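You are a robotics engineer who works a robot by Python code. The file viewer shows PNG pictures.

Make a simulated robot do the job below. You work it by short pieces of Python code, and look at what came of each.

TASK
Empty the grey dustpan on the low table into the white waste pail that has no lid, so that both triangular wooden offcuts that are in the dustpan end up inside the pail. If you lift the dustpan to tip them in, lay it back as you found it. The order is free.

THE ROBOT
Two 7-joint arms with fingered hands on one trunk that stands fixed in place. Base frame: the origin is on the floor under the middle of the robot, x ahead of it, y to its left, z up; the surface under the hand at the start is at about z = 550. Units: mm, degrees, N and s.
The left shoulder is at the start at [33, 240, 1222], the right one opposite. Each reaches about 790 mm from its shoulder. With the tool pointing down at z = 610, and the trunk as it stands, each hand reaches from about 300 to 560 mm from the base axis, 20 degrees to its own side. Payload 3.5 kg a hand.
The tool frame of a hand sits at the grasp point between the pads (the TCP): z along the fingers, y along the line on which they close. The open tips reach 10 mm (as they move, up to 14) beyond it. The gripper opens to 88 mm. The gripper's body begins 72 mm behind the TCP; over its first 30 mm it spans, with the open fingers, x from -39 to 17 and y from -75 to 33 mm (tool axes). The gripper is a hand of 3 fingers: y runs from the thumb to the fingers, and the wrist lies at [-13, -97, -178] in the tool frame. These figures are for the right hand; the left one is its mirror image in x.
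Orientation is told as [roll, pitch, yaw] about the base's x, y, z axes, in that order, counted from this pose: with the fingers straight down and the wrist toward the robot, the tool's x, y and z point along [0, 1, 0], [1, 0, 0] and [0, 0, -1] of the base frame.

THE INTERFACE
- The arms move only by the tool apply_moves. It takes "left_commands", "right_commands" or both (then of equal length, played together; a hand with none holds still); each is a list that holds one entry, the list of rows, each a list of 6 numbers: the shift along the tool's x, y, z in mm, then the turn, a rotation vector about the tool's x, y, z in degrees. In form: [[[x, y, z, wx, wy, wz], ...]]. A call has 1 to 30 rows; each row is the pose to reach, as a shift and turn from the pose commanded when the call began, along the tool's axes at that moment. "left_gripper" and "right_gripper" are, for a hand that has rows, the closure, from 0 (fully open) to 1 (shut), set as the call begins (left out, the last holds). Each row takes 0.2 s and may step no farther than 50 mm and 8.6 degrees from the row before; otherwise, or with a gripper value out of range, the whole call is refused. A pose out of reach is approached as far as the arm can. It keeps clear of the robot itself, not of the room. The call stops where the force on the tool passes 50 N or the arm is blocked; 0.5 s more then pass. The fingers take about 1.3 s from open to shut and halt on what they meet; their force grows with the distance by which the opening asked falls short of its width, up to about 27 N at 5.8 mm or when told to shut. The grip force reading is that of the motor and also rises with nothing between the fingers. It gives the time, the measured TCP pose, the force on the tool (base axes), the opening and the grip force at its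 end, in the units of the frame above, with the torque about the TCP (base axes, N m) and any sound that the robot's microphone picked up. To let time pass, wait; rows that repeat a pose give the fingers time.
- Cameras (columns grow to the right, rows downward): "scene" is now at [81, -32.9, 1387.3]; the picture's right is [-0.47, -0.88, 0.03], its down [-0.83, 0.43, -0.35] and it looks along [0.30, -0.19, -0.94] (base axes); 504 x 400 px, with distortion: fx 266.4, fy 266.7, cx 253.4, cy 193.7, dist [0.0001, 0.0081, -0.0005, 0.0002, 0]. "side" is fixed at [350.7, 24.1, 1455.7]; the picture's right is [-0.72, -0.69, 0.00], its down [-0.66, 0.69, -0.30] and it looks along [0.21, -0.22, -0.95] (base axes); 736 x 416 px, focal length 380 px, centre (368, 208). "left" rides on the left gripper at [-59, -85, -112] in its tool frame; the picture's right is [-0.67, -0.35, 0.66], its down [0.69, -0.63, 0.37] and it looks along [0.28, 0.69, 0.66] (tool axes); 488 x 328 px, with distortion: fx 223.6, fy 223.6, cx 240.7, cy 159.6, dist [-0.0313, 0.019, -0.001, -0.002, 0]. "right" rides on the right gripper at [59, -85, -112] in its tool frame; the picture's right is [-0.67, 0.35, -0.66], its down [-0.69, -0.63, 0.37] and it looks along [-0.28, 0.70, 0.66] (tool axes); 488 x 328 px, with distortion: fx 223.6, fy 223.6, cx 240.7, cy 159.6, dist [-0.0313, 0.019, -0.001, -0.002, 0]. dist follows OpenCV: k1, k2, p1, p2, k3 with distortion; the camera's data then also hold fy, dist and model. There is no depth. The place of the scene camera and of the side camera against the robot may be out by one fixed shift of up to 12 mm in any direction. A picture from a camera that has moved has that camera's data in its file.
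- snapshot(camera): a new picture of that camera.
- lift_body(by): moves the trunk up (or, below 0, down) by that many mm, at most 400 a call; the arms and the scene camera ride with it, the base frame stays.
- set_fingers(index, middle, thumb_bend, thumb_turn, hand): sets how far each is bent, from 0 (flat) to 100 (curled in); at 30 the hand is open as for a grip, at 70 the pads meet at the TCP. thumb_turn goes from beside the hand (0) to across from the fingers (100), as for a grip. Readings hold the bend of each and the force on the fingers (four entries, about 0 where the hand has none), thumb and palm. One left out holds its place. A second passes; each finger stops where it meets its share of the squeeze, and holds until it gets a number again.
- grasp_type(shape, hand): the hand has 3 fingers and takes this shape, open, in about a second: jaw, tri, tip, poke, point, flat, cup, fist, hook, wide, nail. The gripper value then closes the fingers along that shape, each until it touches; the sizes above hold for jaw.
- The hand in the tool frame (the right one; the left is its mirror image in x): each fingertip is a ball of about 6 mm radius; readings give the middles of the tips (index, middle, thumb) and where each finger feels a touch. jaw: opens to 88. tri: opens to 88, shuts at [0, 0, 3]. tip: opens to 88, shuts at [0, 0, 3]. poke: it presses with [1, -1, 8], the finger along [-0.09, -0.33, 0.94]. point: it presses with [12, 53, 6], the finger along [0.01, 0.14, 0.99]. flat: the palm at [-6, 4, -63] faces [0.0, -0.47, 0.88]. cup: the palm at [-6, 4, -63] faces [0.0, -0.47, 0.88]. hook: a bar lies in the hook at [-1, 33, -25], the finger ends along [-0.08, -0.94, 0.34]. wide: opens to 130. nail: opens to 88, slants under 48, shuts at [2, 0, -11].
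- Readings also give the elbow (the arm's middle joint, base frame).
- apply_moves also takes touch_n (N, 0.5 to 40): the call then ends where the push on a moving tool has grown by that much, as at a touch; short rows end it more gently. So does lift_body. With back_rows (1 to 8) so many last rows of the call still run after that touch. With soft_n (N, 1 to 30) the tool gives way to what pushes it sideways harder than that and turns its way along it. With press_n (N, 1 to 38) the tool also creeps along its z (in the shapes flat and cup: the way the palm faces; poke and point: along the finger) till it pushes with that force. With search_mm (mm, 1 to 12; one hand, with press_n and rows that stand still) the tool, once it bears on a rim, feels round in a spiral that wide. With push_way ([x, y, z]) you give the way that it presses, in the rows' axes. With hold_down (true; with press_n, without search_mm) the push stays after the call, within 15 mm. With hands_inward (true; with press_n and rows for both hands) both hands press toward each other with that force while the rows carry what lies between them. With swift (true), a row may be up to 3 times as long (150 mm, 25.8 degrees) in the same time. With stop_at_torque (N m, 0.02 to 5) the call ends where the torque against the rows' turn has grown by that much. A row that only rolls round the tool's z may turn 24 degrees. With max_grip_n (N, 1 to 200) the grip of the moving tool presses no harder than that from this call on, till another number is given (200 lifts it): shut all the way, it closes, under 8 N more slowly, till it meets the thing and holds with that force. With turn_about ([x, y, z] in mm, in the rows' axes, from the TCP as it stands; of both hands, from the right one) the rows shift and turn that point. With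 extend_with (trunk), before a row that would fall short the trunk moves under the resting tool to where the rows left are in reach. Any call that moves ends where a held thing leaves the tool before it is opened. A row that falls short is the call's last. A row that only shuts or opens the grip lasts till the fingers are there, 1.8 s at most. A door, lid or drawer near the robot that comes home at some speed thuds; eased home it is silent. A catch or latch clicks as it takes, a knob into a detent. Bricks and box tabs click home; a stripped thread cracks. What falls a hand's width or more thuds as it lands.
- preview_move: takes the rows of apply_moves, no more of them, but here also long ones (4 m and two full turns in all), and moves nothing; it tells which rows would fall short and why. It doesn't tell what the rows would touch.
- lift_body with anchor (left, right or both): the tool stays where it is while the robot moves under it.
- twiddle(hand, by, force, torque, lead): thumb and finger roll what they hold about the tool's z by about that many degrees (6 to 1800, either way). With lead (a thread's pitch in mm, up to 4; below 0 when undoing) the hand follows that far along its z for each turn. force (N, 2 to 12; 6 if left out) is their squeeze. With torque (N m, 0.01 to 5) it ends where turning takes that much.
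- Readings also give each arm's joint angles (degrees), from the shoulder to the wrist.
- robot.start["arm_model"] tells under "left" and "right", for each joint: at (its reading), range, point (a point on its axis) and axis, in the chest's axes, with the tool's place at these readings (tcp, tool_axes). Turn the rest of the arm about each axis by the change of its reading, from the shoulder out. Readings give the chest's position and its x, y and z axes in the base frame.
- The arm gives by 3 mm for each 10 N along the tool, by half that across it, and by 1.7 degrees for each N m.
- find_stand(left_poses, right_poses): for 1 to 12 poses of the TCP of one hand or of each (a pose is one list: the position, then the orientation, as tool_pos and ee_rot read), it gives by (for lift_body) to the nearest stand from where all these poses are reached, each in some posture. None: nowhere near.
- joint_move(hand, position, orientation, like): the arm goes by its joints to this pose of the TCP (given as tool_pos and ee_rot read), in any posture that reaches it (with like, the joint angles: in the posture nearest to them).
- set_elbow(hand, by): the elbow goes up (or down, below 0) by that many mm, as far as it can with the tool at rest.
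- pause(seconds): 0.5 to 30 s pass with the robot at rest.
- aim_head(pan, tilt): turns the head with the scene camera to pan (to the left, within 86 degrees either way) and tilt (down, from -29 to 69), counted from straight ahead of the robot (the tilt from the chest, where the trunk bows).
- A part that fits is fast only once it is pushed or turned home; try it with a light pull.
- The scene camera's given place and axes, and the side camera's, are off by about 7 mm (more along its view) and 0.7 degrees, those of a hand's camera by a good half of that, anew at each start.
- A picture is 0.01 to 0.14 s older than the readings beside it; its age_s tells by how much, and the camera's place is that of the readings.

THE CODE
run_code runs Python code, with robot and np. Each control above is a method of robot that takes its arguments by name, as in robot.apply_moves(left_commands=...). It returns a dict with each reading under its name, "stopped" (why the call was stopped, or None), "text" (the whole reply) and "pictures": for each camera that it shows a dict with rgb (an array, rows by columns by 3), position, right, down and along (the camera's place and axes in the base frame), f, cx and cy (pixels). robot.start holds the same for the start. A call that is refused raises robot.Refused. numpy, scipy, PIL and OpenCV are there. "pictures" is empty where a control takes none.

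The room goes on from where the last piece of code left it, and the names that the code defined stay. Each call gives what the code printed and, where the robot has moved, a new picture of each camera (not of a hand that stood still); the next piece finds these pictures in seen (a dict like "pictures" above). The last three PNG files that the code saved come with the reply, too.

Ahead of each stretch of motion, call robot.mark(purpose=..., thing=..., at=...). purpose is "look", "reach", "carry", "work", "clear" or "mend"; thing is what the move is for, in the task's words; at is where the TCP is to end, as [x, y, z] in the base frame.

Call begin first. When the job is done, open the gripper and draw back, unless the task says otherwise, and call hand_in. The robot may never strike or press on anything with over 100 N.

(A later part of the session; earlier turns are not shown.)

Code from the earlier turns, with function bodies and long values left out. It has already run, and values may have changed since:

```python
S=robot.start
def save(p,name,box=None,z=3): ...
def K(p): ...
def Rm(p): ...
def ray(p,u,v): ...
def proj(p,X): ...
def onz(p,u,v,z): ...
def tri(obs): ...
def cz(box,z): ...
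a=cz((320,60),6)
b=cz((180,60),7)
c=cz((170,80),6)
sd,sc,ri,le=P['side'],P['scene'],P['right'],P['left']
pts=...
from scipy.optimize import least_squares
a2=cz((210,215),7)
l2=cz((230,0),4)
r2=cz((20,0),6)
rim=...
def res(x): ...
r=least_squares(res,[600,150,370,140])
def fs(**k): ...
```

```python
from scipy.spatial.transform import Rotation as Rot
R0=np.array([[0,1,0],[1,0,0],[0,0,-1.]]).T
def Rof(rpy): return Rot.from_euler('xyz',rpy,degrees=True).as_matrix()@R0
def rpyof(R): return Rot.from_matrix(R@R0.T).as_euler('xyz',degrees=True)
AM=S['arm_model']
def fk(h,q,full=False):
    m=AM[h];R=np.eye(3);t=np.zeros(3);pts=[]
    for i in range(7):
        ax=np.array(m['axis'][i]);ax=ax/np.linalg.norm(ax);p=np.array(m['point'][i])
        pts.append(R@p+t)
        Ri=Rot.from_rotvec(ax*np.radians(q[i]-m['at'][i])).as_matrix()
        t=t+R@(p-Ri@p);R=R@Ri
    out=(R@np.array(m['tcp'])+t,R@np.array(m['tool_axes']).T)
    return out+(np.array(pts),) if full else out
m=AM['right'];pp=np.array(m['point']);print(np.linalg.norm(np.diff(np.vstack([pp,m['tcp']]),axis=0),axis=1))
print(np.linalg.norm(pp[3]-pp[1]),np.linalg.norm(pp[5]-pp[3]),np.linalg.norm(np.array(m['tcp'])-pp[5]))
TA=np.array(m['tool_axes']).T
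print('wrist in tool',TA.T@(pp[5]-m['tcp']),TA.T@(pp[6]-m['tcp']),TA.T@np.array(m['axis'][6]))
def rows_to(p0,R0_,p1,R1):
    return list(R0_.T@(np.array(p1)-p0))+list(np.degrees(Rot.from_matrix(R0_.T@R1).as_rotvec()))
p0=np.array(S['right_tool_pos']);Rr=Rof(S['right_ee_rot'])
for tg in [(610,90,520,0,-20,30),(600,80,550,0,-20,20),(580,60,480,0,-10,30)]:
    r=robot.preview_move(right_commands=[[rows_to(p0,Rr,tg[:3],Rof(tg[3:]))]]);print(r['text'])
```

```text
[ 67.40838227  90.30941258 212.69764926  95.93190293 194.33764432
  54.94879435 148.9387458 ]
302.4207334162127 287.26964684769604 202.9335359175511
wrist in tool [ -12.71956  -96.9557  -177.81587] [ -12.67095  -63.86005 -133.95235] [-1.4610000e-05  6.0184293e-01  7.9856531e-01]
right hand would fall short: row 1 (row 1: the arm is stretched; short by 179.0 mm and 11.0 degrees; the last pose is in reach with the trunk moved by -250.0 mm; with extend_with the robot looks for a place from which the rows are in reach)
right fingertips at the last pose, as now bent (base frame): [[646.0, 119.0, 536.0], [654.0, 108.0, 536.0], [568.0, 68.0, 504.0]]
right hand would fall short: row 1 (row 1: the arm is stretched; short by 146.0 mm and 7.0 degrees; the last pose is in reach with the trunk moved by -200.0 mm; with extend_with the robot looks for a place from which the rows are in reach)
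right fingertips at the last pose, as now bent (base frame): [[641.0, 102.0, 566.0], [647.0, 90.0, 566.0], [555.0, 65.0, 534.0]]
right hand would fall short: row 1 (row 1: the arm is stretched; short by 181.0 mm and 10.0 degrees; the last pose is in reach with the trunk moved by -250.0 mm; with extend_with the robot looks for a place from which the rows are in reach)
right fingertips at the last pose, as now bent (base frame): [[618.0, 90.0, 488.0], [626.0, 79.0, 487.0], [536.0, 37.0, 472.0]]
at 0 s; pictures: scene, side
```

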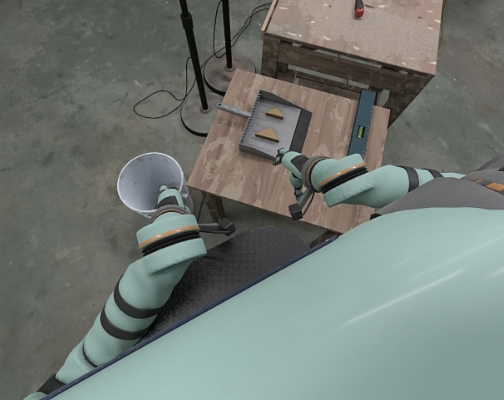

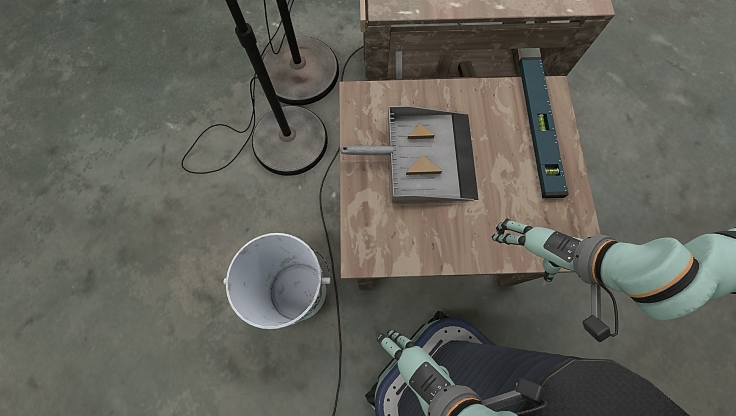

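```python
for nm in ['big','sm']:
    for i,cam in enumerate(['side','scene']):
        A,L,Rr_=[onz(*pts[nm+' '+k][i],567) for k in('apex','L','R')]
        mid=(L+Rr_)/2; print(nm,cam,A.round(1),L.round(1),Rr_.round(1),'ctr',((A+mid)/2).round(1),'h',np.linalg.norm(A-mid).round(1),'yaw',np.degrees(np.arctan2(*(L-Rr_)[1::-1])).round(1)-90)
from scipy.spatial.transform import Slerp
from scipy.interpolate import CubicSpline, PchipInterpolator
last=S
def pose(h='right',r=None):
    r=r or last; return np.array(r[h+'_tool_pos'],float),Rof(r[h+'_ee_rot'])
def plan(wps,h='right',vmax=42,wmax=7.5,n=None):
    """smooth path through waypoints [x,y,z,r,p,y]; eased at both ends"""
    p0,Rs=pose(h)
    W=np.array([list(p0)+list(rpyof(Rs))]+[list(w) for w in wps],float)
    d=np.maximum(np.linalg.norm(np.diff(W[:,:3],axis=0),axis=1),np.linalg.norm(np.diff(W[:,3:],axis=0),axis=1)*vmax/wmax)
    s=np.r_[0,np.cumsum(d)]; f=PchipInterpolator(s,W)
    for N in ([n] if n else range(1,31)):
        t=(np.arange(N)+.5)/N; w=np.minimum(1,np.minimum(t,1-t)*N/2.2+.15); ss=np.cumsum(w)/w.sum()*s[-1]
        Q=f(np.r_[0,ss]); Rq=[Rof(q[3:]) for q in Q]
        st=np.linalg.norm(np.diff(Q[:,:3],axis=0),axis=1).max()
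        an=max(np.degrees(Rot.from_matrix(Rq[i].T@Rq[i+1]).magnitude()) for i in range(N))
        if st<=vmax and an<=wmax: break
    return [[float(x) for x in rows_to(p0,Rs,q[:3],Rof(q[3:]))] for q in Q[1:]],Q
def show(r,h='right'):
    print({k:r.get(k) for k in ['stopped','time_s',h+'_tool_pos',h+'_ee_rot',h+'_wrist_force',h+'_grip_width',h+'_grip_force',h+'_finger forces',h+'_fingertips',h+'_elbow',h+'_joint angles']})
rows,Q=plan([[528,-360,940,0,0,-45]]);print(len(rows));print(robot.preview_move(right_commands=[rows])['text'])
for tg in [(620,100,460,0,-20,33),(610,90,470,0,-15,33),(600,85,450,0,-15,33)]:
    print(robot.preview_move(right_commands=[[rows_to(*pose(),tg[:3],Rof(tg[3:]))]])['text'])
```

```text
big side [ 543.3 -381.2  567. ] [ 542.7 -315.2  567. ] [ 480.1 -381.3  567. ] ctr [ 527.3 -364.7  567. ] h 45.9 yaw -43.5
big scene [ 542.1 -373.8  567. ] [ 542.7 -310.6  567. ] [ 478.8 -371.9  567. ] ctr [ 526.4 -357.5  567. ] h 45.2 yaw -46.2
sm side [ 609.3 -446.6  567. ] [ 608.8 -395.3  567. ] [ 560.4 -446.3  567. ] ctr [ 596.9 -433.7  567. ] h 35.7 yaw -43.6
sm scene [ 607.5 -437.2  567. ] [ 603.9 -388.1  567. ] [ 557.3 -436.1  567. ] ctr [ 594.1 -424.6  567. ] h 36.8 yaw -44.1
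10
every row is in reach
right fingertips at the last pose, as now bent (base frame): [[566.0, -389.0, 940.0], [557.0, -400.0, 939.0], [492.0, -323.0, 941.0]]
right hand would fall short: row 1 (row 1: the arm is stretched; short by 235.0 mm and 15.0 degrees; the last pose is in reach with the trunk moved by -250.0 mm; with extend_with the robot looks for a place from which the rows are in reach)
right fingertips at the last pose, as now bent (base frame): [[655.0, 131.0, 476.0], [663.0, 120.0, 476.0], [579.0, 76.0, 444.0]]
right hand would fall short: row 1 (row 1: the arm is stretched; short by 217.0 mm and 13.0 degrees; the last pose is in reach with the trunk moved by -250.0 mm; with extend_with the robot looks for a place from which the rows are in reach)
right fingertips at the last pose, as now bent (base frame): [[646.0, 122.0, 482.0], [654.0, 111.0, 482.0], [568.0, 65.0, 458.0]]
right hand would fall short: row 1 (row 1: the arm is stretched; short by 227.0 mm and 13.0 degrees; the last pose is in reach with the trunk moved by -250.0 mm; with extend_with the robot looks for a place from which the rows are in reach)
right fingertips at the last pose, as now bent (base frame): [[636.0, 117.0, 462.0], [644.0, 106.0, 462.0], [558.0, 60.0, 438.0]]
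at 0 s; pictures: scene, side
```

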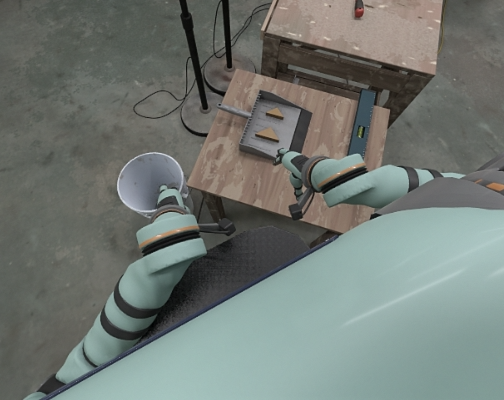

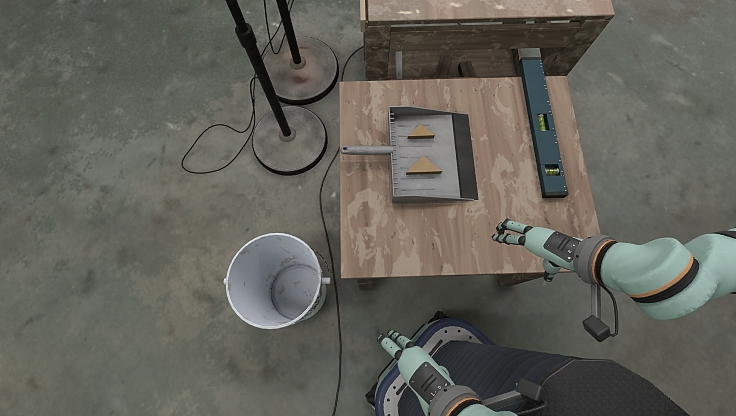

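```python
robot.mark(purpose='reach',thing='large triangular wooden offcut',at=[528,-360,640])
rows,Q=plan([[528,-360,912,0,0,-45]])
last=robot.apply_moves(right_commands=[rows],right_gripper=0.25);show(last)
H1=last
print(last['chest position'],last['trunk travel left (down, up)'],last['left_tool_pos'])
```

```text
{'stopped': None, 'time_s': 3.2, 'right_tool_pos': [528.7, -357.7, 914.7], 'right_ee_rot': [0.1, 0.2, -44.9], 'right_wrist_force': [-0.4, -0.6, 0.3], 'right_grip_width': 66.0, 'right_grip_force': 0.1, 'right_finger forces': [0.1, 0.0, 0.1, 0.1, 0.0, 0.0], 'right_fingertips': [[5.3, 39.1, 3.5], [-8.8, 38.7, 2.9], [-0.1, -40.3, 2.9]], 'right_elbow': [191.1, -401.8, 1023.6], 'right_joint angles': [30.0, 37.8, -15.7, 96.5, 49.0, -116.0, 102.8]}
[-8.1, -1.1, 1223.4] [-299.0, 156.0] [279.0, 10.1, 864.3]
at 3 s; pictures: scene, right, side
```

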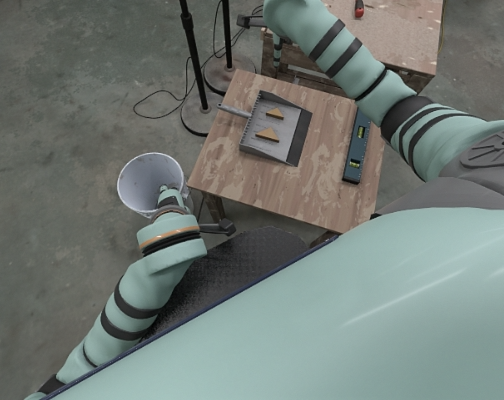

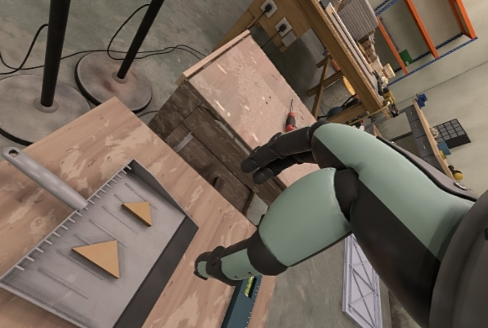

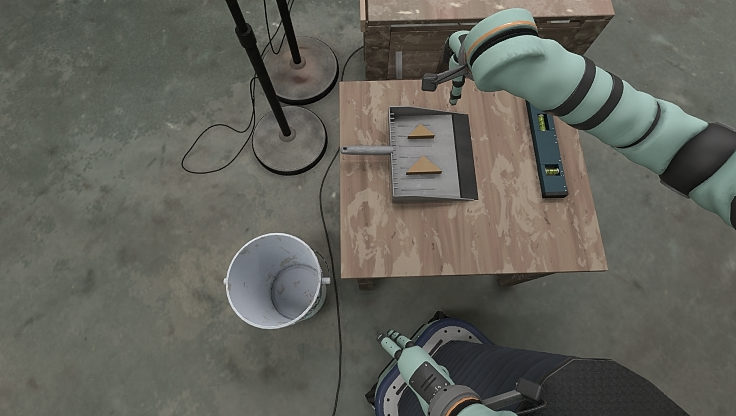

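```python
V1=dict(seen)
last=robot.lift_body(by=-270);show(last);show(last,'left')
print(last['chest position'],last['chest axes'],last['trunk travel left (down, up)'])
```

```text
{'stopped': None, 'time_s': 6.3, 'right_tool_pos': [526.5, -358.0, 707.2], 'right_ee_rot': [0.1, -0.4, -44.8], 'right_wrist_force': [-0.4, -0.2, -0.2], 'right_grip_width': 66.0, 'right_grip_force': 0.0, 'right_finger forces': [0.1, 0.0, 0.0, 0.0, 0.0, 0.1], 'right_fingertips': [[5.3, 39.1, 3.5], [-8.8, 38.7, 2.9], [-0.1, -40.3, 2.9]], 'right_elbow': [219.6, -416.8, 762.3], 'right_joint angles': [31.1, 40.5, -2.6, 119.5, 59.6, -135.0, 112.1]}
{'stopped': None, 'time_s': 6.3, 'left_tool_pos': [278.7, 10.7, 658.6], 'left_ee_rot': [0.3, -0.1, 0.0], 'left_wrist_force': [-0.4, 0.0, 0.2], 'left_grip_width': 87.4, 'left_grip_force': 0.1, 'left_finger forces': [0.0, 0.0, 0.1, 0.0, 0.0, 0.1], 'left_fingertips': [[-5.4, 49.0, 2.5], [8.8, 50.2, 2.1], [-0.1, -50.6, 0.9]], 'left_elbow': [76.5, 246.3, 686.4], 'left_joint angles': [11.1, 6.4, -65.7, 136.5, 7.8, -134.6, 98.0]}
[73.5, -0.4, 999.5] [[0.9404, 0.0003, -0.3401], [0.0, 1.0, 0.0009], [0.3401, -0.0008, 0.9404]] [-92.0, 363.0]
at 6 s; pictures: scene, right, left, side
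```

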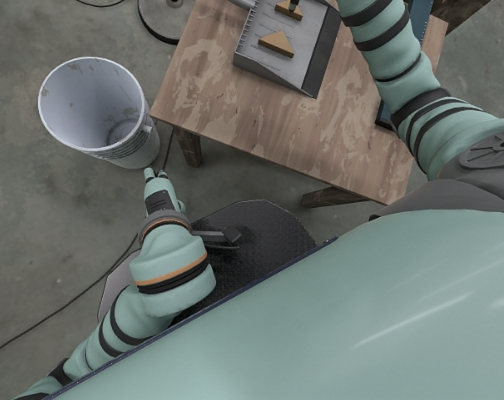

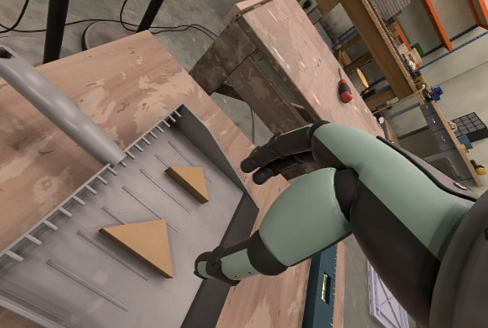

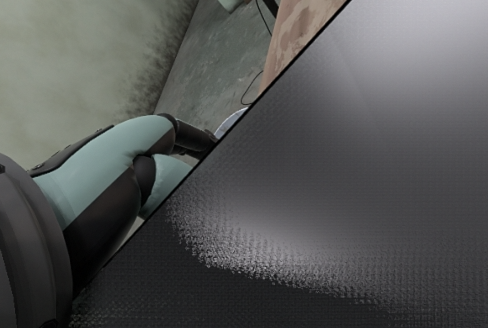

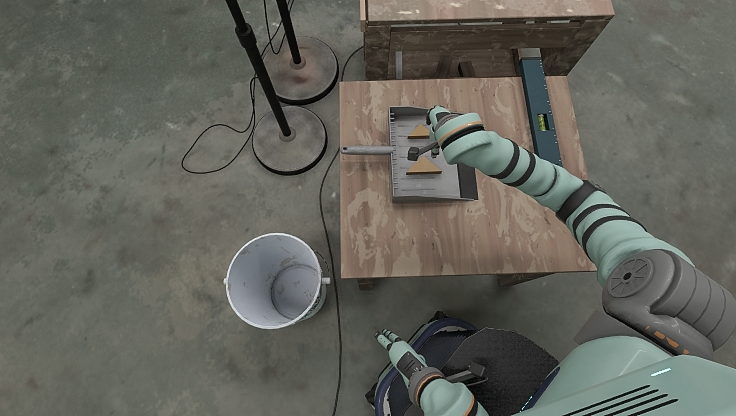

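```python
print(last['text'])
V2=dict(seen)
save(V2['right'],'a.png',(80,140,240,300),7)
save(V1['right'],'b.png',(50,180,180,300),8)
save(V2['side'],'c.png',(340,290,620,416),5)
```

```text
time_s: 6.3
left_tool_pos: [278.7, 10.7, 658.6]
left_ee_rot: [0.3, -0.1, 0.0]
left_wrist_force: [-0.4, 0.0, 0.2]
left_torque: [0.0, -0.01, -0.01]
left_grip_width: 87.4
left_grip_force: 0.1
left_shape: jaw
left_bend: [30.0, 30.0, 30.0, 97.0]
left_finger forces: [0.0, 0.0, 0.1, 0.0, 0.0, 0.1]
left_fingertips: [[-5.4, 49.0, 2.5], [8.8, 50.2, 2.1], [-0.1, -50.6, 0.9]]
left_joint angles: [11.1, 6.4, -65.7, 136.5, 7.8, -134.6, 98.0]
left_elbow: [76.5, 246.3, 686.4]
left hand out of reach, approached as far as the arm can: row 1 (row 1: the arm would meet the robot's body; short by 63.0 mm and 0.0 degrees)
right_tool_pos: [526.5, -358.0, 707.2]
right_ee_rot: [0.1, -0.4, -44.8]
right_wrist_force: [-0.4, -0.2, -0.2]
right_torque: [-0.02, 0.01, -0.01]
right_grip_width: 66.0
right_grip_force: 0.0
right_shape: jaw
right_bend: [40.0, 40.0, 40.0, 99.0]
right_finger forces: [0.1, 0.0, 0.0, 0.0, 0.0, 0.1]
right_fingertips: [[5.3, 39.1, 3.5], [-8.8, 38.7, 2.9], [-0.1, -40.3, 2.9]]
right_joint angles: [31.1, 40.5, -2.6, 119.5, 59.6, -135.0, 112.1]
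right_elbow: [219.6, -416.8, 762.3]
trunk travel left (down, up): [-92.0, 363.0]
chest position: [73.5, -0.4, 999.5]
chest axes: [[0.9404, 0.0003, -0.3401], [0.0, 1.0, 0.0009], [0.3401, -0.0008, 0.9404]]
head pan, tilt: [-27.8, 66.2]
at 6 s; pictures: a.png, b.png, c.png
```

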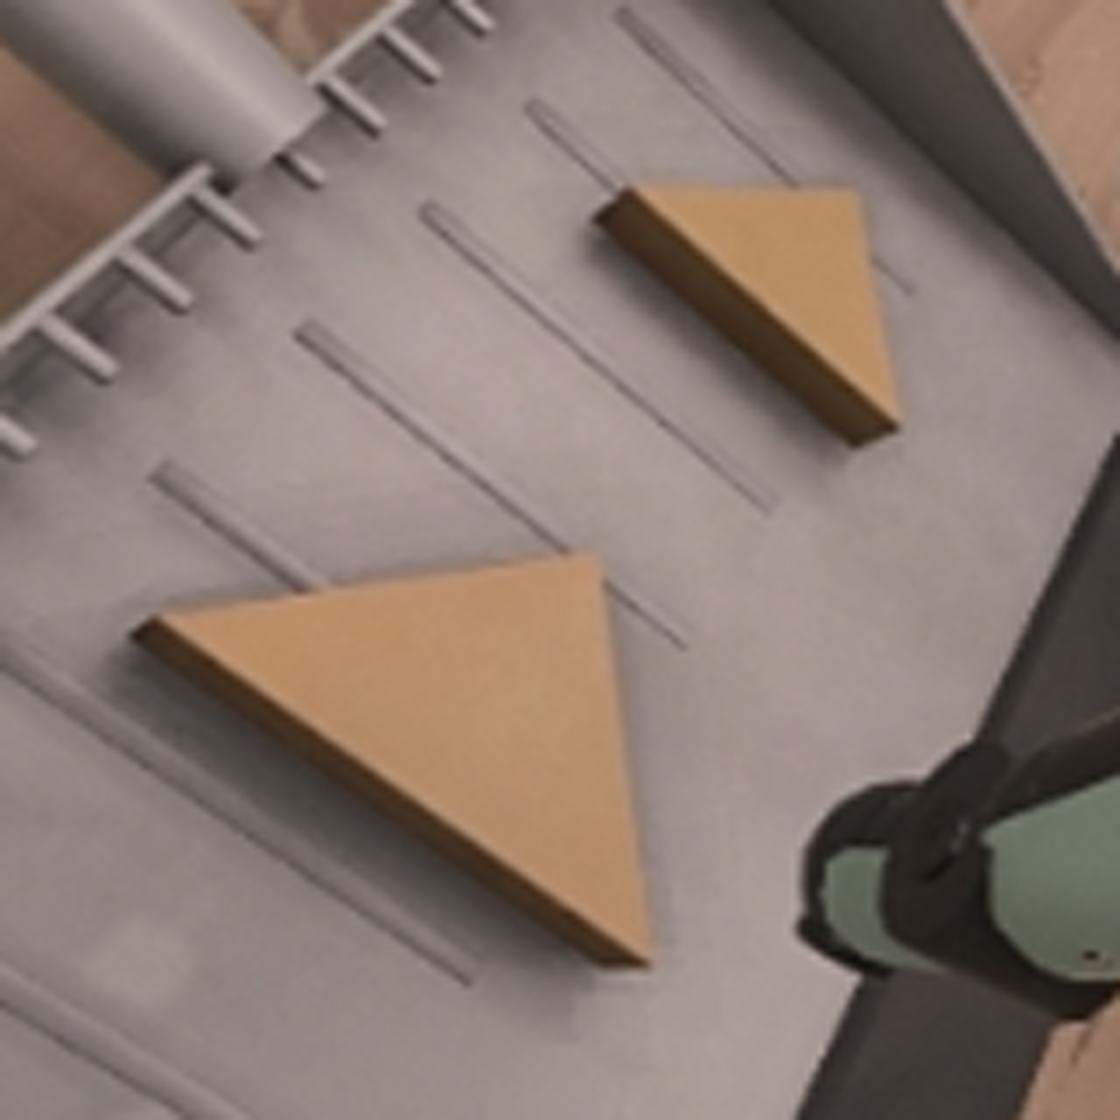

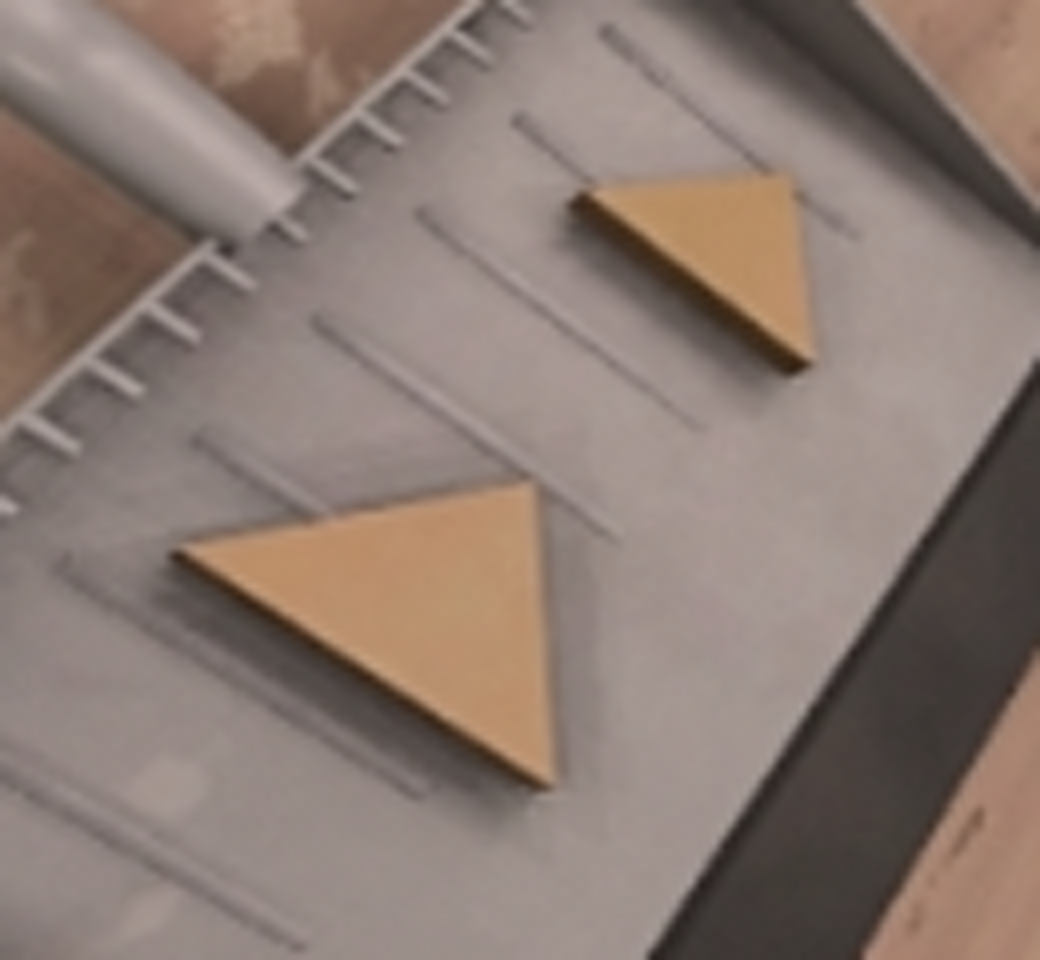

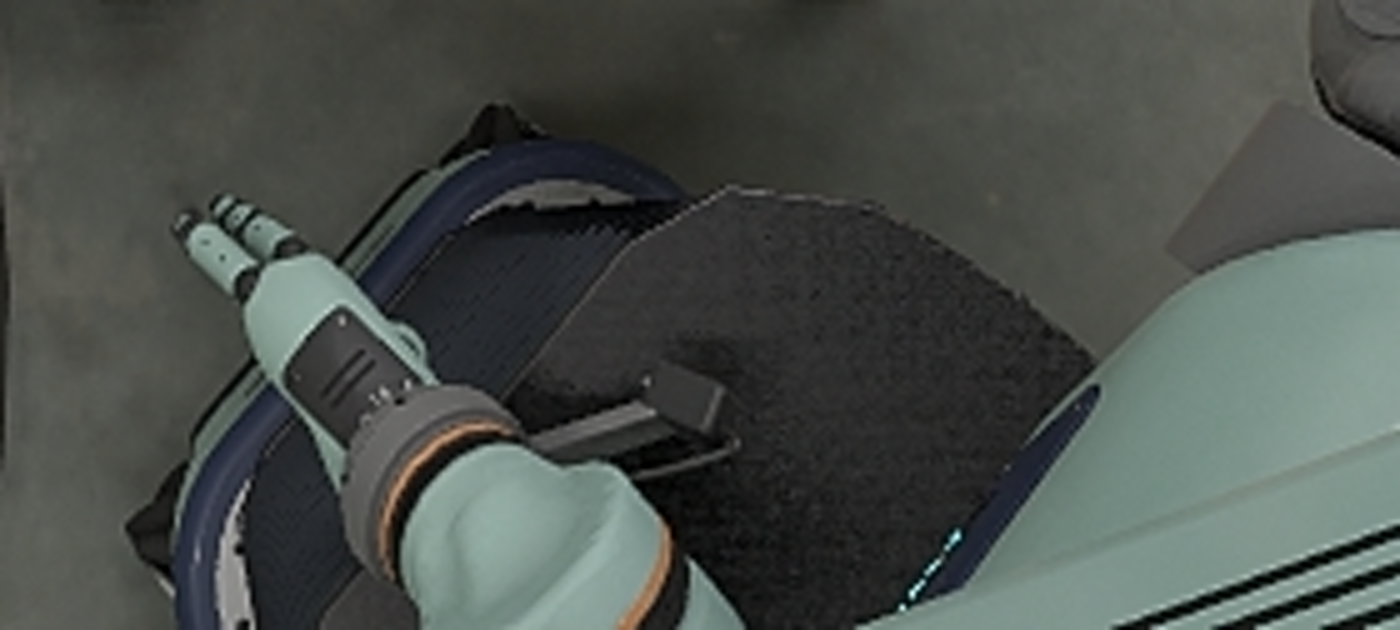

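```python
e=cz((80,140),7); g=cz((50,180),8)
r1,r2_=V1['right'],V2['right']
ob={'big apex':[(r2_,*e(600,552)),(r1,*g(535,482))],
'big L':[(r2_,*e(156,616)),(r1,*g(176,548))],
'big R':[(r2_,*e(654,964)),(r1,*g(555,787))],
'sm apex':[(r2_,*e(860,190)),(r1,*g(791,175))],
'sm L':[(r2_,*e(628,186)),(r1,*g(585,190))],
'sm R':[(r2_,*e(902,428)),(r1,*g(815,362))]}
for k,o in ob.items():
    h=[q for q in pts[k] if q[0] is ri]
    print(k,'hand3',tri(o+h),'| +side',tri(o+h+[pts[k][0]])[0],'| z567',onz(*o[0],567).round(1),onz(*o[1],567).round(1))
# thickness from near corners
for nm,t,bm in [('bigL',e(156,616),e(130,636)),('bigR',e(654,964),e(598,966)),('smL',e(628,186),e(594,218)),('smR',e(902,428),e(856,448))]:
    T=onz(r2_,*t,567); zs=np.arange(545,567,.25); d=[np.linalg.norm(proj(r2_,[T[0],T[1],z])[0]-bm) for z in zs]; print(nm,567-zs[np.argmin(d)],min(d))
rowsL,Q=plan([[350,290,680,0,0,0]],'left');print(len(rowsL));print(robot.preview_move(left_commands=[rowsL])['text'])
```

```text
big apex hand3 (array([ 538.8, -373.8,  573.8]), [np.float64(2.2), np.float64(2.3), np.float64(3.9)]) | +side [ 539.5 -374.7  574.2] | z567 [ 538.8 -374.7  567. ] [ 540.7 -373.7  567. ]
big L hand3 (array([ 538.6, -310.5,  574.1]), [np.float64(1.9), np.float64(2.7), np.float64(4.0)]) | +side [ 539.2 -310.9  574.5] | z567 [ 538.6 -310.3  567. ] [ 540.7 -309.2  567. ]
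big R hand3 (array([ 476.7, -372.8,  574.3]), [np.float64(1.6), np.float64(1.6), np.float64(2.4)]) | +side [ 477.2 -373.7  575.2] | z567 [ 475.1 -374.7  567. ] [ 477.5 -373.6  567. ]
sm apex hand3 (array([ 603.2, -438.5,  571.4]), [np.float64(1.3), np.float64(2.7), np.float64(3.9)]) | +side [ 605.2 -440.8  570.1] | z567 [ 604.4 -440.1  567. ] [ 604.9 -437.5  567. ]
sm L hand3 (array([ 605.2, -389.4,  565.3]), [np.float64(0.7), np.float64(0.7)]) | +side [ 604.5 -388.5  572.6] | z567 [ 604. -389.  567.] [ 605.5 -388.5  567. ]
sm R hand3 (array([ 555.2, -437.9,  570.8]), [np.float64(1.7), np.float64(1.8), np.float64(1.9)]) | +side [ 556.6 -439.8  570.3] | z567 [ 554.4 -439.4  567. ] [ 557.1 -438.4  567. ]
bigL 16.25 0.2822810088069836
bigR 20.25 0.03915723487656389
smL 15.75 0.5880022236985567
smR 16.75 0.02435225360202927
9
left hand would fall short: row 3, 4, 5, 6, 7, 8, 9 (row 3: joint 4 at its end (1 is at the shoulder); short by 33.0 mm and 0.0 degrees; the last pose is in reach with the trunk moved by 50.0 mm; with extend_with the robot looks for a place from which the rows are in reach)
left fingertips at the last pose, as now bent (base frame): [[400.0, 286.0, 675.0], [401.0, 300.0, 674.0], [301.0, 291.0, 676.0]]
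at 6 s; pictures: scene, side
```

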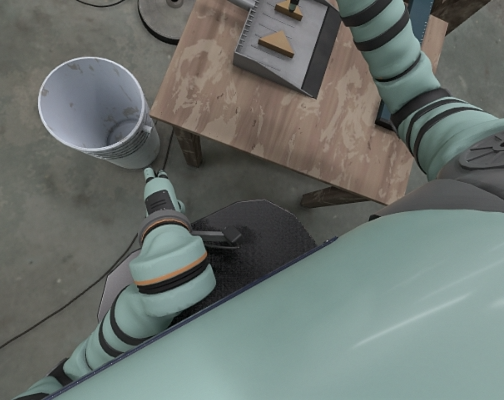

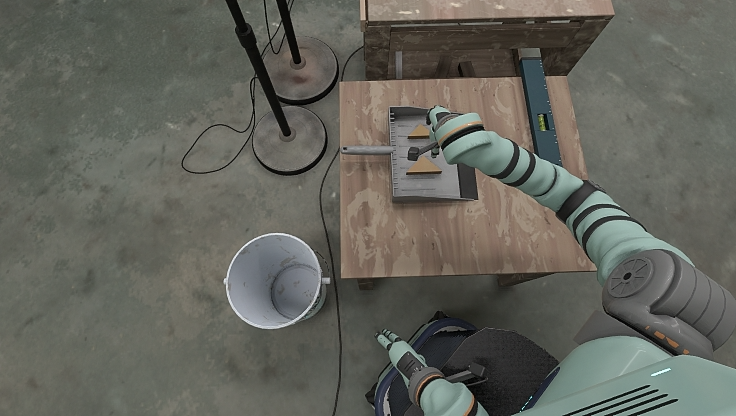

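```python
rowsL,Q=plan([[450,300,660,0,0,0]],'left');print(len(rowsL))
t=robot.preview_move(left_commands=[rowsL])['text'];print(t)
if t.startswith('every row'):
    robot.mark(purpose='clear',thing='idle left hand, out of the way of the trunk and the path to the waste pail',at=[450,300,660])
    last=robot.apply_moves(left_commands=[rowsL]);show(last,'left')
    if not last['stopped'] and 'out of reach' not in last['text']:
        robot.mark(purpose='reach',thing='large triangular wooden offcut',at=[526,-358,640])
        last=robot.lift_body(by=-68);print(last['text'])
```

```text
10
left hand would fall short: row 4, 5, 6, 7, 8, 9, 10 (row 4: the arm would meet the robot's body; short by 30.0 mm and 0.0 degrees; another posture of the arm reaches the last pose; with extend_with the robot looks for a place from which the rows are in reach)
left fingertips at the last pose, as now bent (base frame): [[500.0, 296.0, 655.0], [501.0, 310.0, 654.0], [401.0, 301.0, 656.0]]
at 6 s; pictures: scene, side
```

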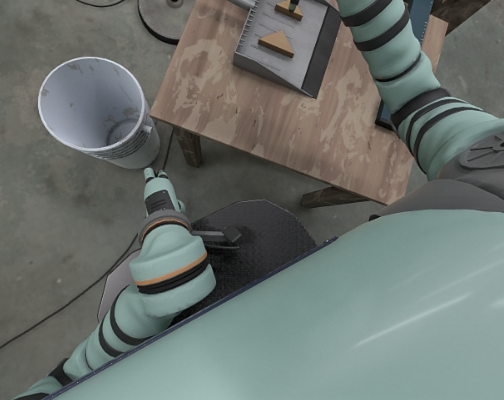

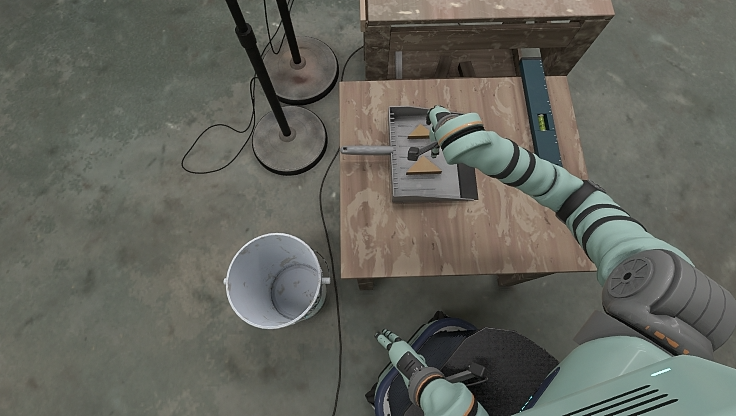

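```python
for w in [ [[400,90,650,0,-5,0],[490,300,640,0,-15,0]],
           [[420,90,640,0,0,0],[500,300,620,0,0,0]],
           [[390,80,660,0,-10,0],[500,290,660,0,-25,0]],
           [[500,290,640,0,-20,0]],
           [[480,300,600,0,-15,0]],
           [[380,70,640,0,-5,0],[470,300,600,0,-15,0]]]:
    rowsL,Q=plan(w,'left');print(w,len(rowsL),robot.preview_move(left_commands=[rowsL])['text'].split('\n')[0])
```

```text
[[400, 90, 650, 0, -5, 0], [490, 300, 640, 0, -15, 0]] 12 every row is in reach
[[420, 90, 640, 0, 0, 0], [500, 300, 620, 0, 0, 0]] 12 every row is in reach
[[390, 80, 660, 0, -10, 0], [500, 290, 660, 0, -25, 0]] 11 every row is in reach
[[500, 290, 640, 0, -20, 0]] 11 every row is in reach
[[480, 300, 600, 0, -15, 0]] 11 every row is in reach
[[380, 70, 640, 0, -5, 0], [470, 300, 600, 0, -15, 0]] 12 every row is in reach
at 6 s; pictures: scene, side
```

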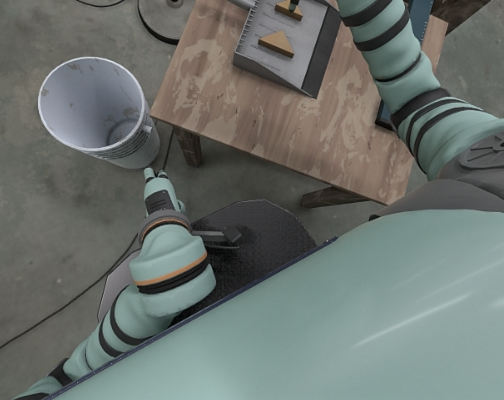

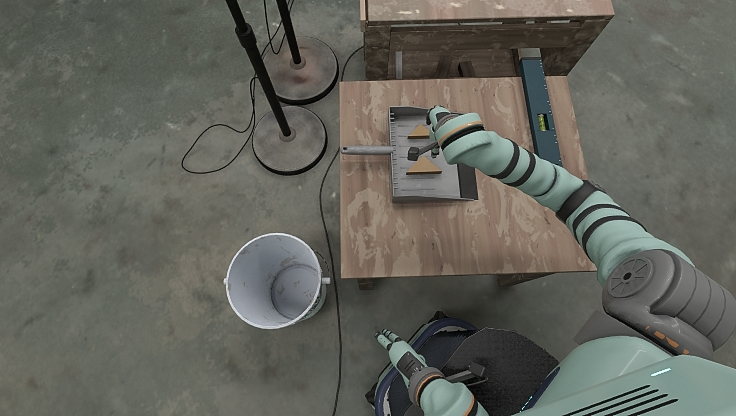

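```python
rowsL,Q=plan([[500,290,640,0,-20,0]],'left')
robot.mark(purpose='clear',thing='idle left hand, out of the way of the trunk and of the path to the waste pail',at=[500,290,640])
last=robot.apply_moves(left_commands=[rowsL]);show(last,'left')
if not last['stopped'] and 'out of reach' not in last['text']:
    robot.mark(purpose='reach',thing='large triangular wooden offcut',at=[526,-358,642])
    last=robot.lift_body(by=-65)
print(last['text'])
```

```text
{'stopped': None, 'time_s': 9.5, 'left_tool_pos': [500.8, 291.0, 637.9], 'left_ee_rot': [-0.1, -19.8, 0.3], 'left_wrist_force': [0.5, 0.3, -0.2], 'left_grip_width': 87.4, 'left_grip_force': 0.1, 'left_finger forces': [0.0, 0.0, 0.0, 0.0, 0.0, 0.0], 'left_fingertips': [[-5.4, 49.0, 2.5], [8.8, 50.2, 2.1], [-0.1, -50.6, 0.9]], 'left_elbow': [159.1, 504.7, 849.5], 'left_joint angles': [18.0, 67.6, -32.6, 126.2, 9.4, -61.3, 94.7]}
time_s: 10.9
left_tool_pos: [499.6, 290.8, 572.1]
left_ee_rot: [-0.4, -20.1, 0.0]
left_wrist_force: [-0.1, -0.6, -0.3]
left_torque: [-0.02, 0.01, -0.04]
left_grip_width: 87.4
left_grip_force: 0.2
left_shape: jaw
left_bend: [30.0, 30.0, 30.0, 97.0]
left_finger forces: [0.0, 0.1, 0.0, 0.0, 0.0, 0.1]
left_fingertips: [[-5.4, 49.0, 2.5], [8.8, 50.2, 2.1], [-0.1, -50.6, 0.9]]
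left_joint angles: [5.6, 42.7, -3.7, 134.0, 19.9, -61.9, 57.9]
left_elbow: [93.7, 443.0, 679.9]
right_tool_pos: [528.3, -358.3, 643.1]
right_ee_rot: [0.2, 0.1, -44.6]
right_wrist_force: [0.4, 0.7, -0.7]
right_torque: [-0.02, 0.0, -0.03]
right_grip_width: 66.0
right_grip_force: 0.1
right_shape: jaw
right_bend: [40.0, 40.0, 40.0, 99.0]
right_finger forces: [0.1, 0.0, 0.0, 0.1, 0.0, 0.0]
right_fingertips: [[5.3, 39.1, 3.5], [-8.8, 38.7, 2.9], [-0.1, -40.3, 2.9]]
right_joint angles: [43.8, 1.4, 26.6, 129.7, 26.6, -136.1, 65.4]
right_elbow: [261.4, -228.4, 613.4]
trunk travel left (down, up): [-27.0, 428.0]
chest position: [112.7, 0.6, 917.8]
chest axes: [[0.8863, -0.0003, -0.4631], [0.0001, 1.0, -0.0005], [0.4631, 0.0004, 0.8863]]
head pan, tilt: [-27.8, 66.2]
at 11 s; pictures: scene, right, left, side
```

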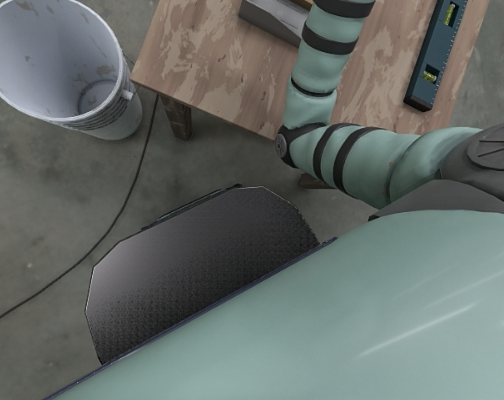

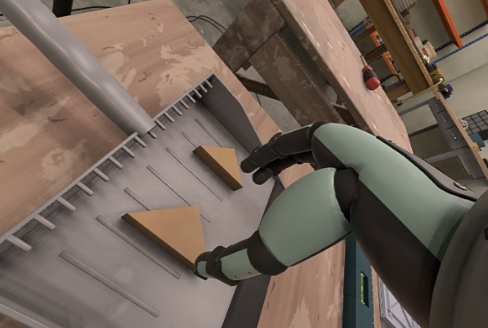

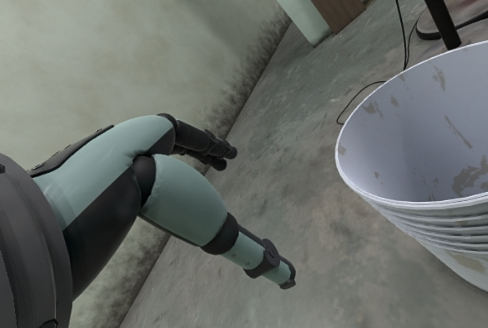

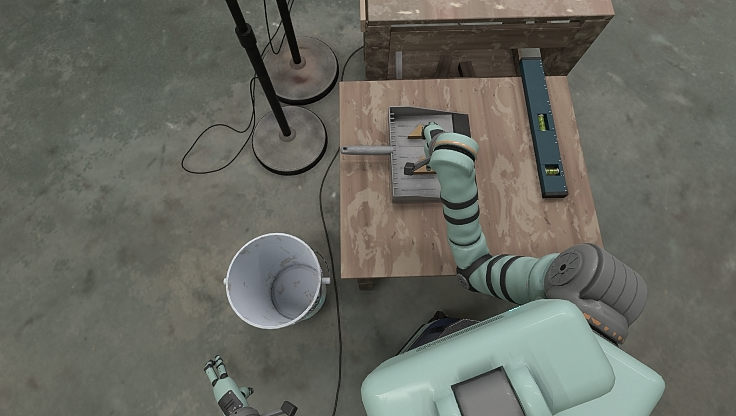

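```python
V3=dict(seen)
save(V3['right'],'a.png',(110,130,280,300),7)
save(V3['side'],'b.png',(400,180,600,330),5)
def chest(r=None):
    r=r or last; return np.array(r['chest position']),np.array(r['chest axes']).T
def fkb(q,h='right'):
    c,C=chest();p,R,pt=fk(h,q,True);return c+C@p,C@R,pt@C.T+c
q0=np.array(last['right_joint angles']);print(fkb(q0))
lo,hi=np.array(AM['right']['range']).T
def ik(p,R,q2,qi):
    def f(q):
        pp,RR,_=fkb(q);return np.r_[pp-p,np.degrees(Rot.from_matrix(R.T@RR).as_rotvec())*3,(q[1]-q2)*.3]
    s=least_squares(f,np.clip(qi,lo+.1,hi-.1),bounds=(lo,hi));return s.x,np.abs(s.fun[:6]).max(),fkb(s.x)[2][3]
for nm,tg in dict(now=(528,-358,643,0,0,-45),big=(525,-358,568,0,0,-45),sm=(593,-427,568,0,0,-45)).items():
    q=q0
    for q2 in (0,15,30,45,60,75):
        q,er,el=ik(np.array(tg[:3]),Rof(tg[3:]),q2,q);print(nm,q.round(0),round(er,1),el.round(0))
```

```text
(array([ 527.33380168, -356.36601866,  645.72982405]), array([[ 7.02210905e-01,  7.11992466e-01,  2.90664609e-03],
       [ 7.11978575e-01, -7.02243086e-01, -2.00060809e-04],
       [ 1.83032598e-03,  2.20906651e-03, -9.99945753e-01]]), array([[ 148.11644   , -171.21127   ,  900.83826   ],
       [ 162.83932894, -236.97242192,  899.23909475],
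       [ 185.0980654 , -232.165379  ,  811.84827299],
       [ 264.13635941, -228.26085103,  614.42096425],
       [ 338.80098931, -252.69666423,  669.47429802],
       [ 448.8700433 , -297.28210551,  823.30402111],
       [ 472.5901249 , -320.51480914,  779.52150463]]))
now [  44.    0.   28.  129.   24. -134.   63.] 0.0 [ 265. -221.  615.]
now [  38.   15.   18.  129.   45. -145.   88.] 0.0 [ 249. -300.  616.]
now [  35.   30.   10.  129.   61. -149.  108.] 0.0 [ 240. -372.  640.]
now [  33.   45.    2.  128.   71. -145.  122.] 0.0 [ 238. -434.  683.]
now [  34.   60.   -6.  128.   75. -135.  130.] 0.0 [ 244. -481.  740.]
now [  38.   75.  -18.  129.   77. -121.  136.] 0.0 [ 257. -510.  810.]
big [  33.    0.   23.  123.   16. -113.   60.] 0.0 [ 209. -231.  600.]
big [  29.   15.   13.  123.   29. -120.   80.] 0.0 [ 196. -308.  607.]
big [  27.   30.    4.  122.   41. -123.   97.] 0.0 [ 195. -378.  633.]
big [  27.   45.   -5.  122.   50. -121.  112.] 0.0 [ 206. -437.  676.]
big [  30.   60.  -16.  123.   57. -116.  125.] 0.0 [ 227. -482.  733.]
big [  40.   75.  -34.  123.   61. -106.  136.] 0.0 [ 259. -507.  804.]
sm [  52.    0.   44.  105.    7. -100.   38.] 0.0 [ 299. -219.  629.]
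sm [  42.   15.   27.  104.   23. -107.   60.] 0.0 [ 265. -301.  622.]
sm [  36.   30.   14.  104.   36. -109.   78.] 0.0 [ 247. -373.  643.]
sm [  34.   45.    2.  104.   46. -107.   92.] 0.0 [ 243. -433.  683.]
sm [  36.   60.  -11.  104.   54. -100.  104.] 0.0 [ 251. -478.  740.]
sm [ 44.  75. -31. 104.  59. -90. 115.] 0.0 [ 271. -505.  809.]
at 11 s; pictures: a.png, b.png
```

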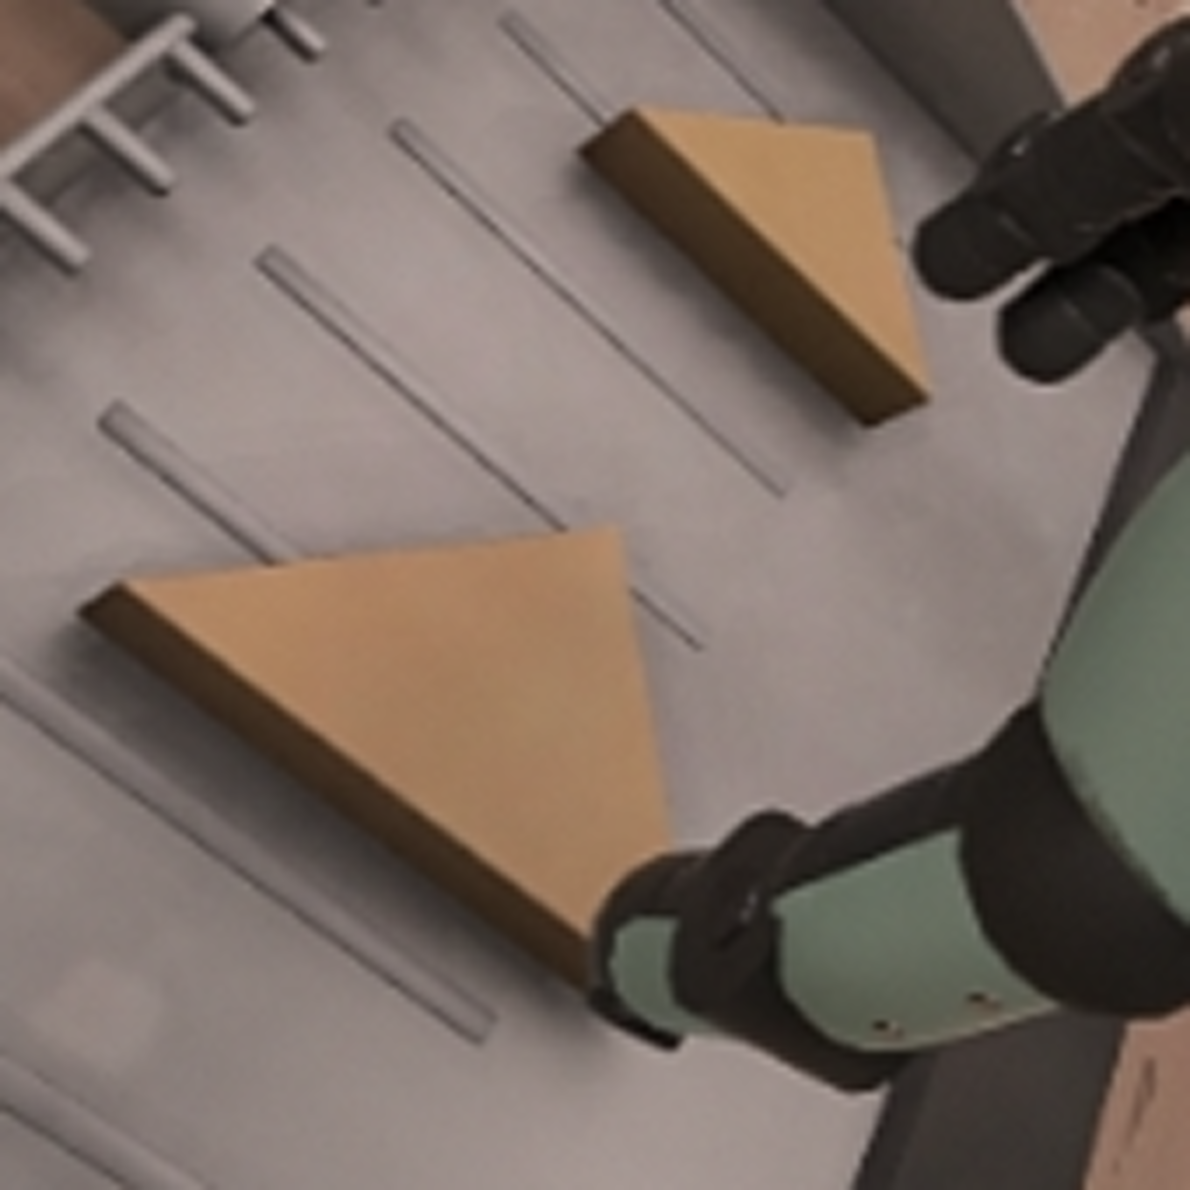

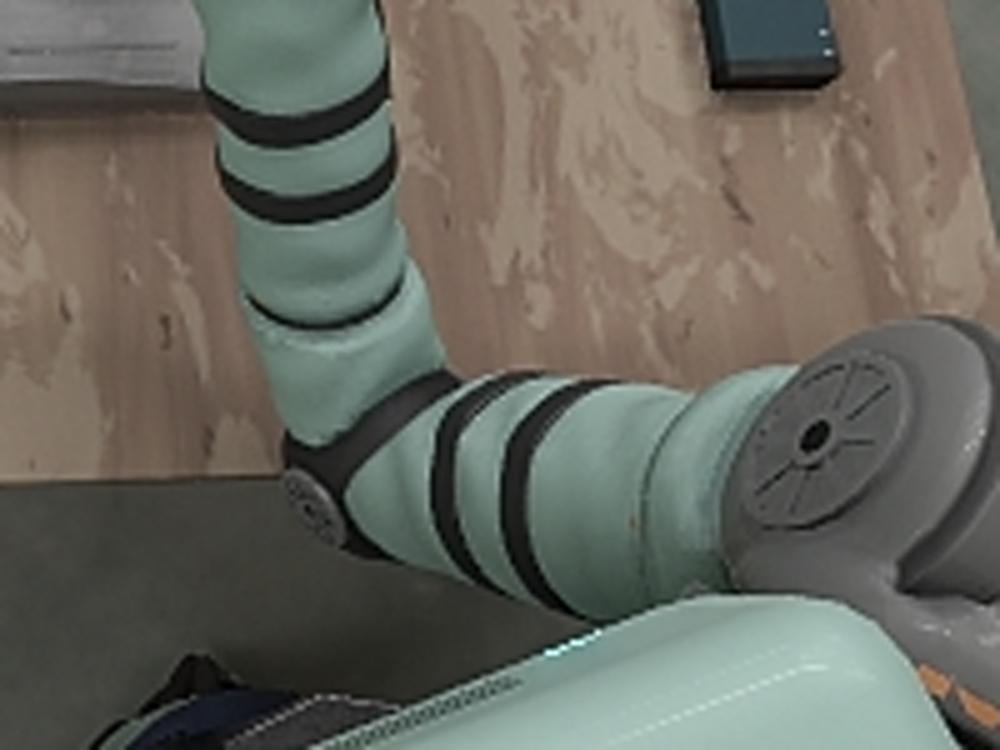

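```python
r3=V3['right'];hh=cz((110,130),7)
p,R=pose()
tips=np.array(last['right_fingertips'])@R.T+p
print((proj(r3,tips)-[110,130]+.5)*7-.5)
print('cam in tool',R.T@(r3['position']-p),R.T@Rm(r3))
for k,uv in {'big apex':(617,524),'big L':(120,580),'sm apex':(873,133),'sm L':(636,107),'sm R':(931,399)}.items():
    ob[k].insert(0,(r3,*hh(*uv)))
for k,o in ob.items():
    h=[q for q in pts[k] if q[0] is ri]
    print(k,tri(o),tri(o+h)[0],'| z570',onz(*o[0],570).round(1))
for nm,t,bm in [('bigL',hh(120,580),hh(77,611)),('smL',hh(636,107),hh(579,152)),('smR',hh(931,399),hh(871,429))]:
    T=onz(r3,*t,570); zs=np.arange(545,570,.25); d=[np.linalg.norm(proj(r3,[T[0],T[1],z])[0]-bm) for z in zs]; print(nm,570-zs[np.argmin(d)],min(d))
```

```text
[[ 945.74192755  198.12762665]
 [1027.76616879  281.1238465 ]
 [ 666.11602164  853.46324374]]
cam in tool [  58.28318528  -88.0416588  -112.44374873] [[-0.66836803 -0.68590016 -0.28787434]
 [ 0.34674597 -0.62952002  0.69525124]
 [-0.65804323  0.36490726  0.65848671]]
big apex (array([ 538.3, -371. ,  576.9]), [np.float64(1.2), np.float64(1.2), np.float64(1.6)]) [ 538.5 -373.7  574.1] | z570 [ 538.8 -376.6  570. ]
big L (array([ 538. , -308.4,  578.6]), [np.float64(1.6), np.float64(1.1), np.float64(2.0)]) [ 538.3 -310.6  574.4] | z570 [ 538.4 -312.3  570. ]
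big R (array([ 477. , -371.5,  574.2]), [np.float64(1.0), np.float64(1.0)]) [ 476.7 -372.8  574.3] | z570 [ 475.5 -373.3  570. ]
sm apex (array([ 600.9, -433.8,  577.4]), [np.float64(2.0), np.float64(1.1), np.float64(1.8)]) [ 602.3 -438.1  573. ] | z570 [ 603.6 -443.1  570. ]
sm L (array([ 601.8, -386.5,  575.3]), [np.float64(2.3), np.float64(1.8), np.float64(2.0)]) [ 601.8 -386.5  575.3] | z570 [ 603.8 -392.8  570. ]
sm R (array([ 553.9, -434.9,  575.4]), [np.float64(1.8), np.float64(1.7), np.float64(2.3)]) [ 554.3 -437.3  572.6] | z570 [ 554.1 -442.   570. ]
bigL 16.5 0.29559825521216465
smL 17.75 0.13333638468513165
smR 16.5 0.4966666586506621
at 11 s; pictures: none, as the robot has not moved
```

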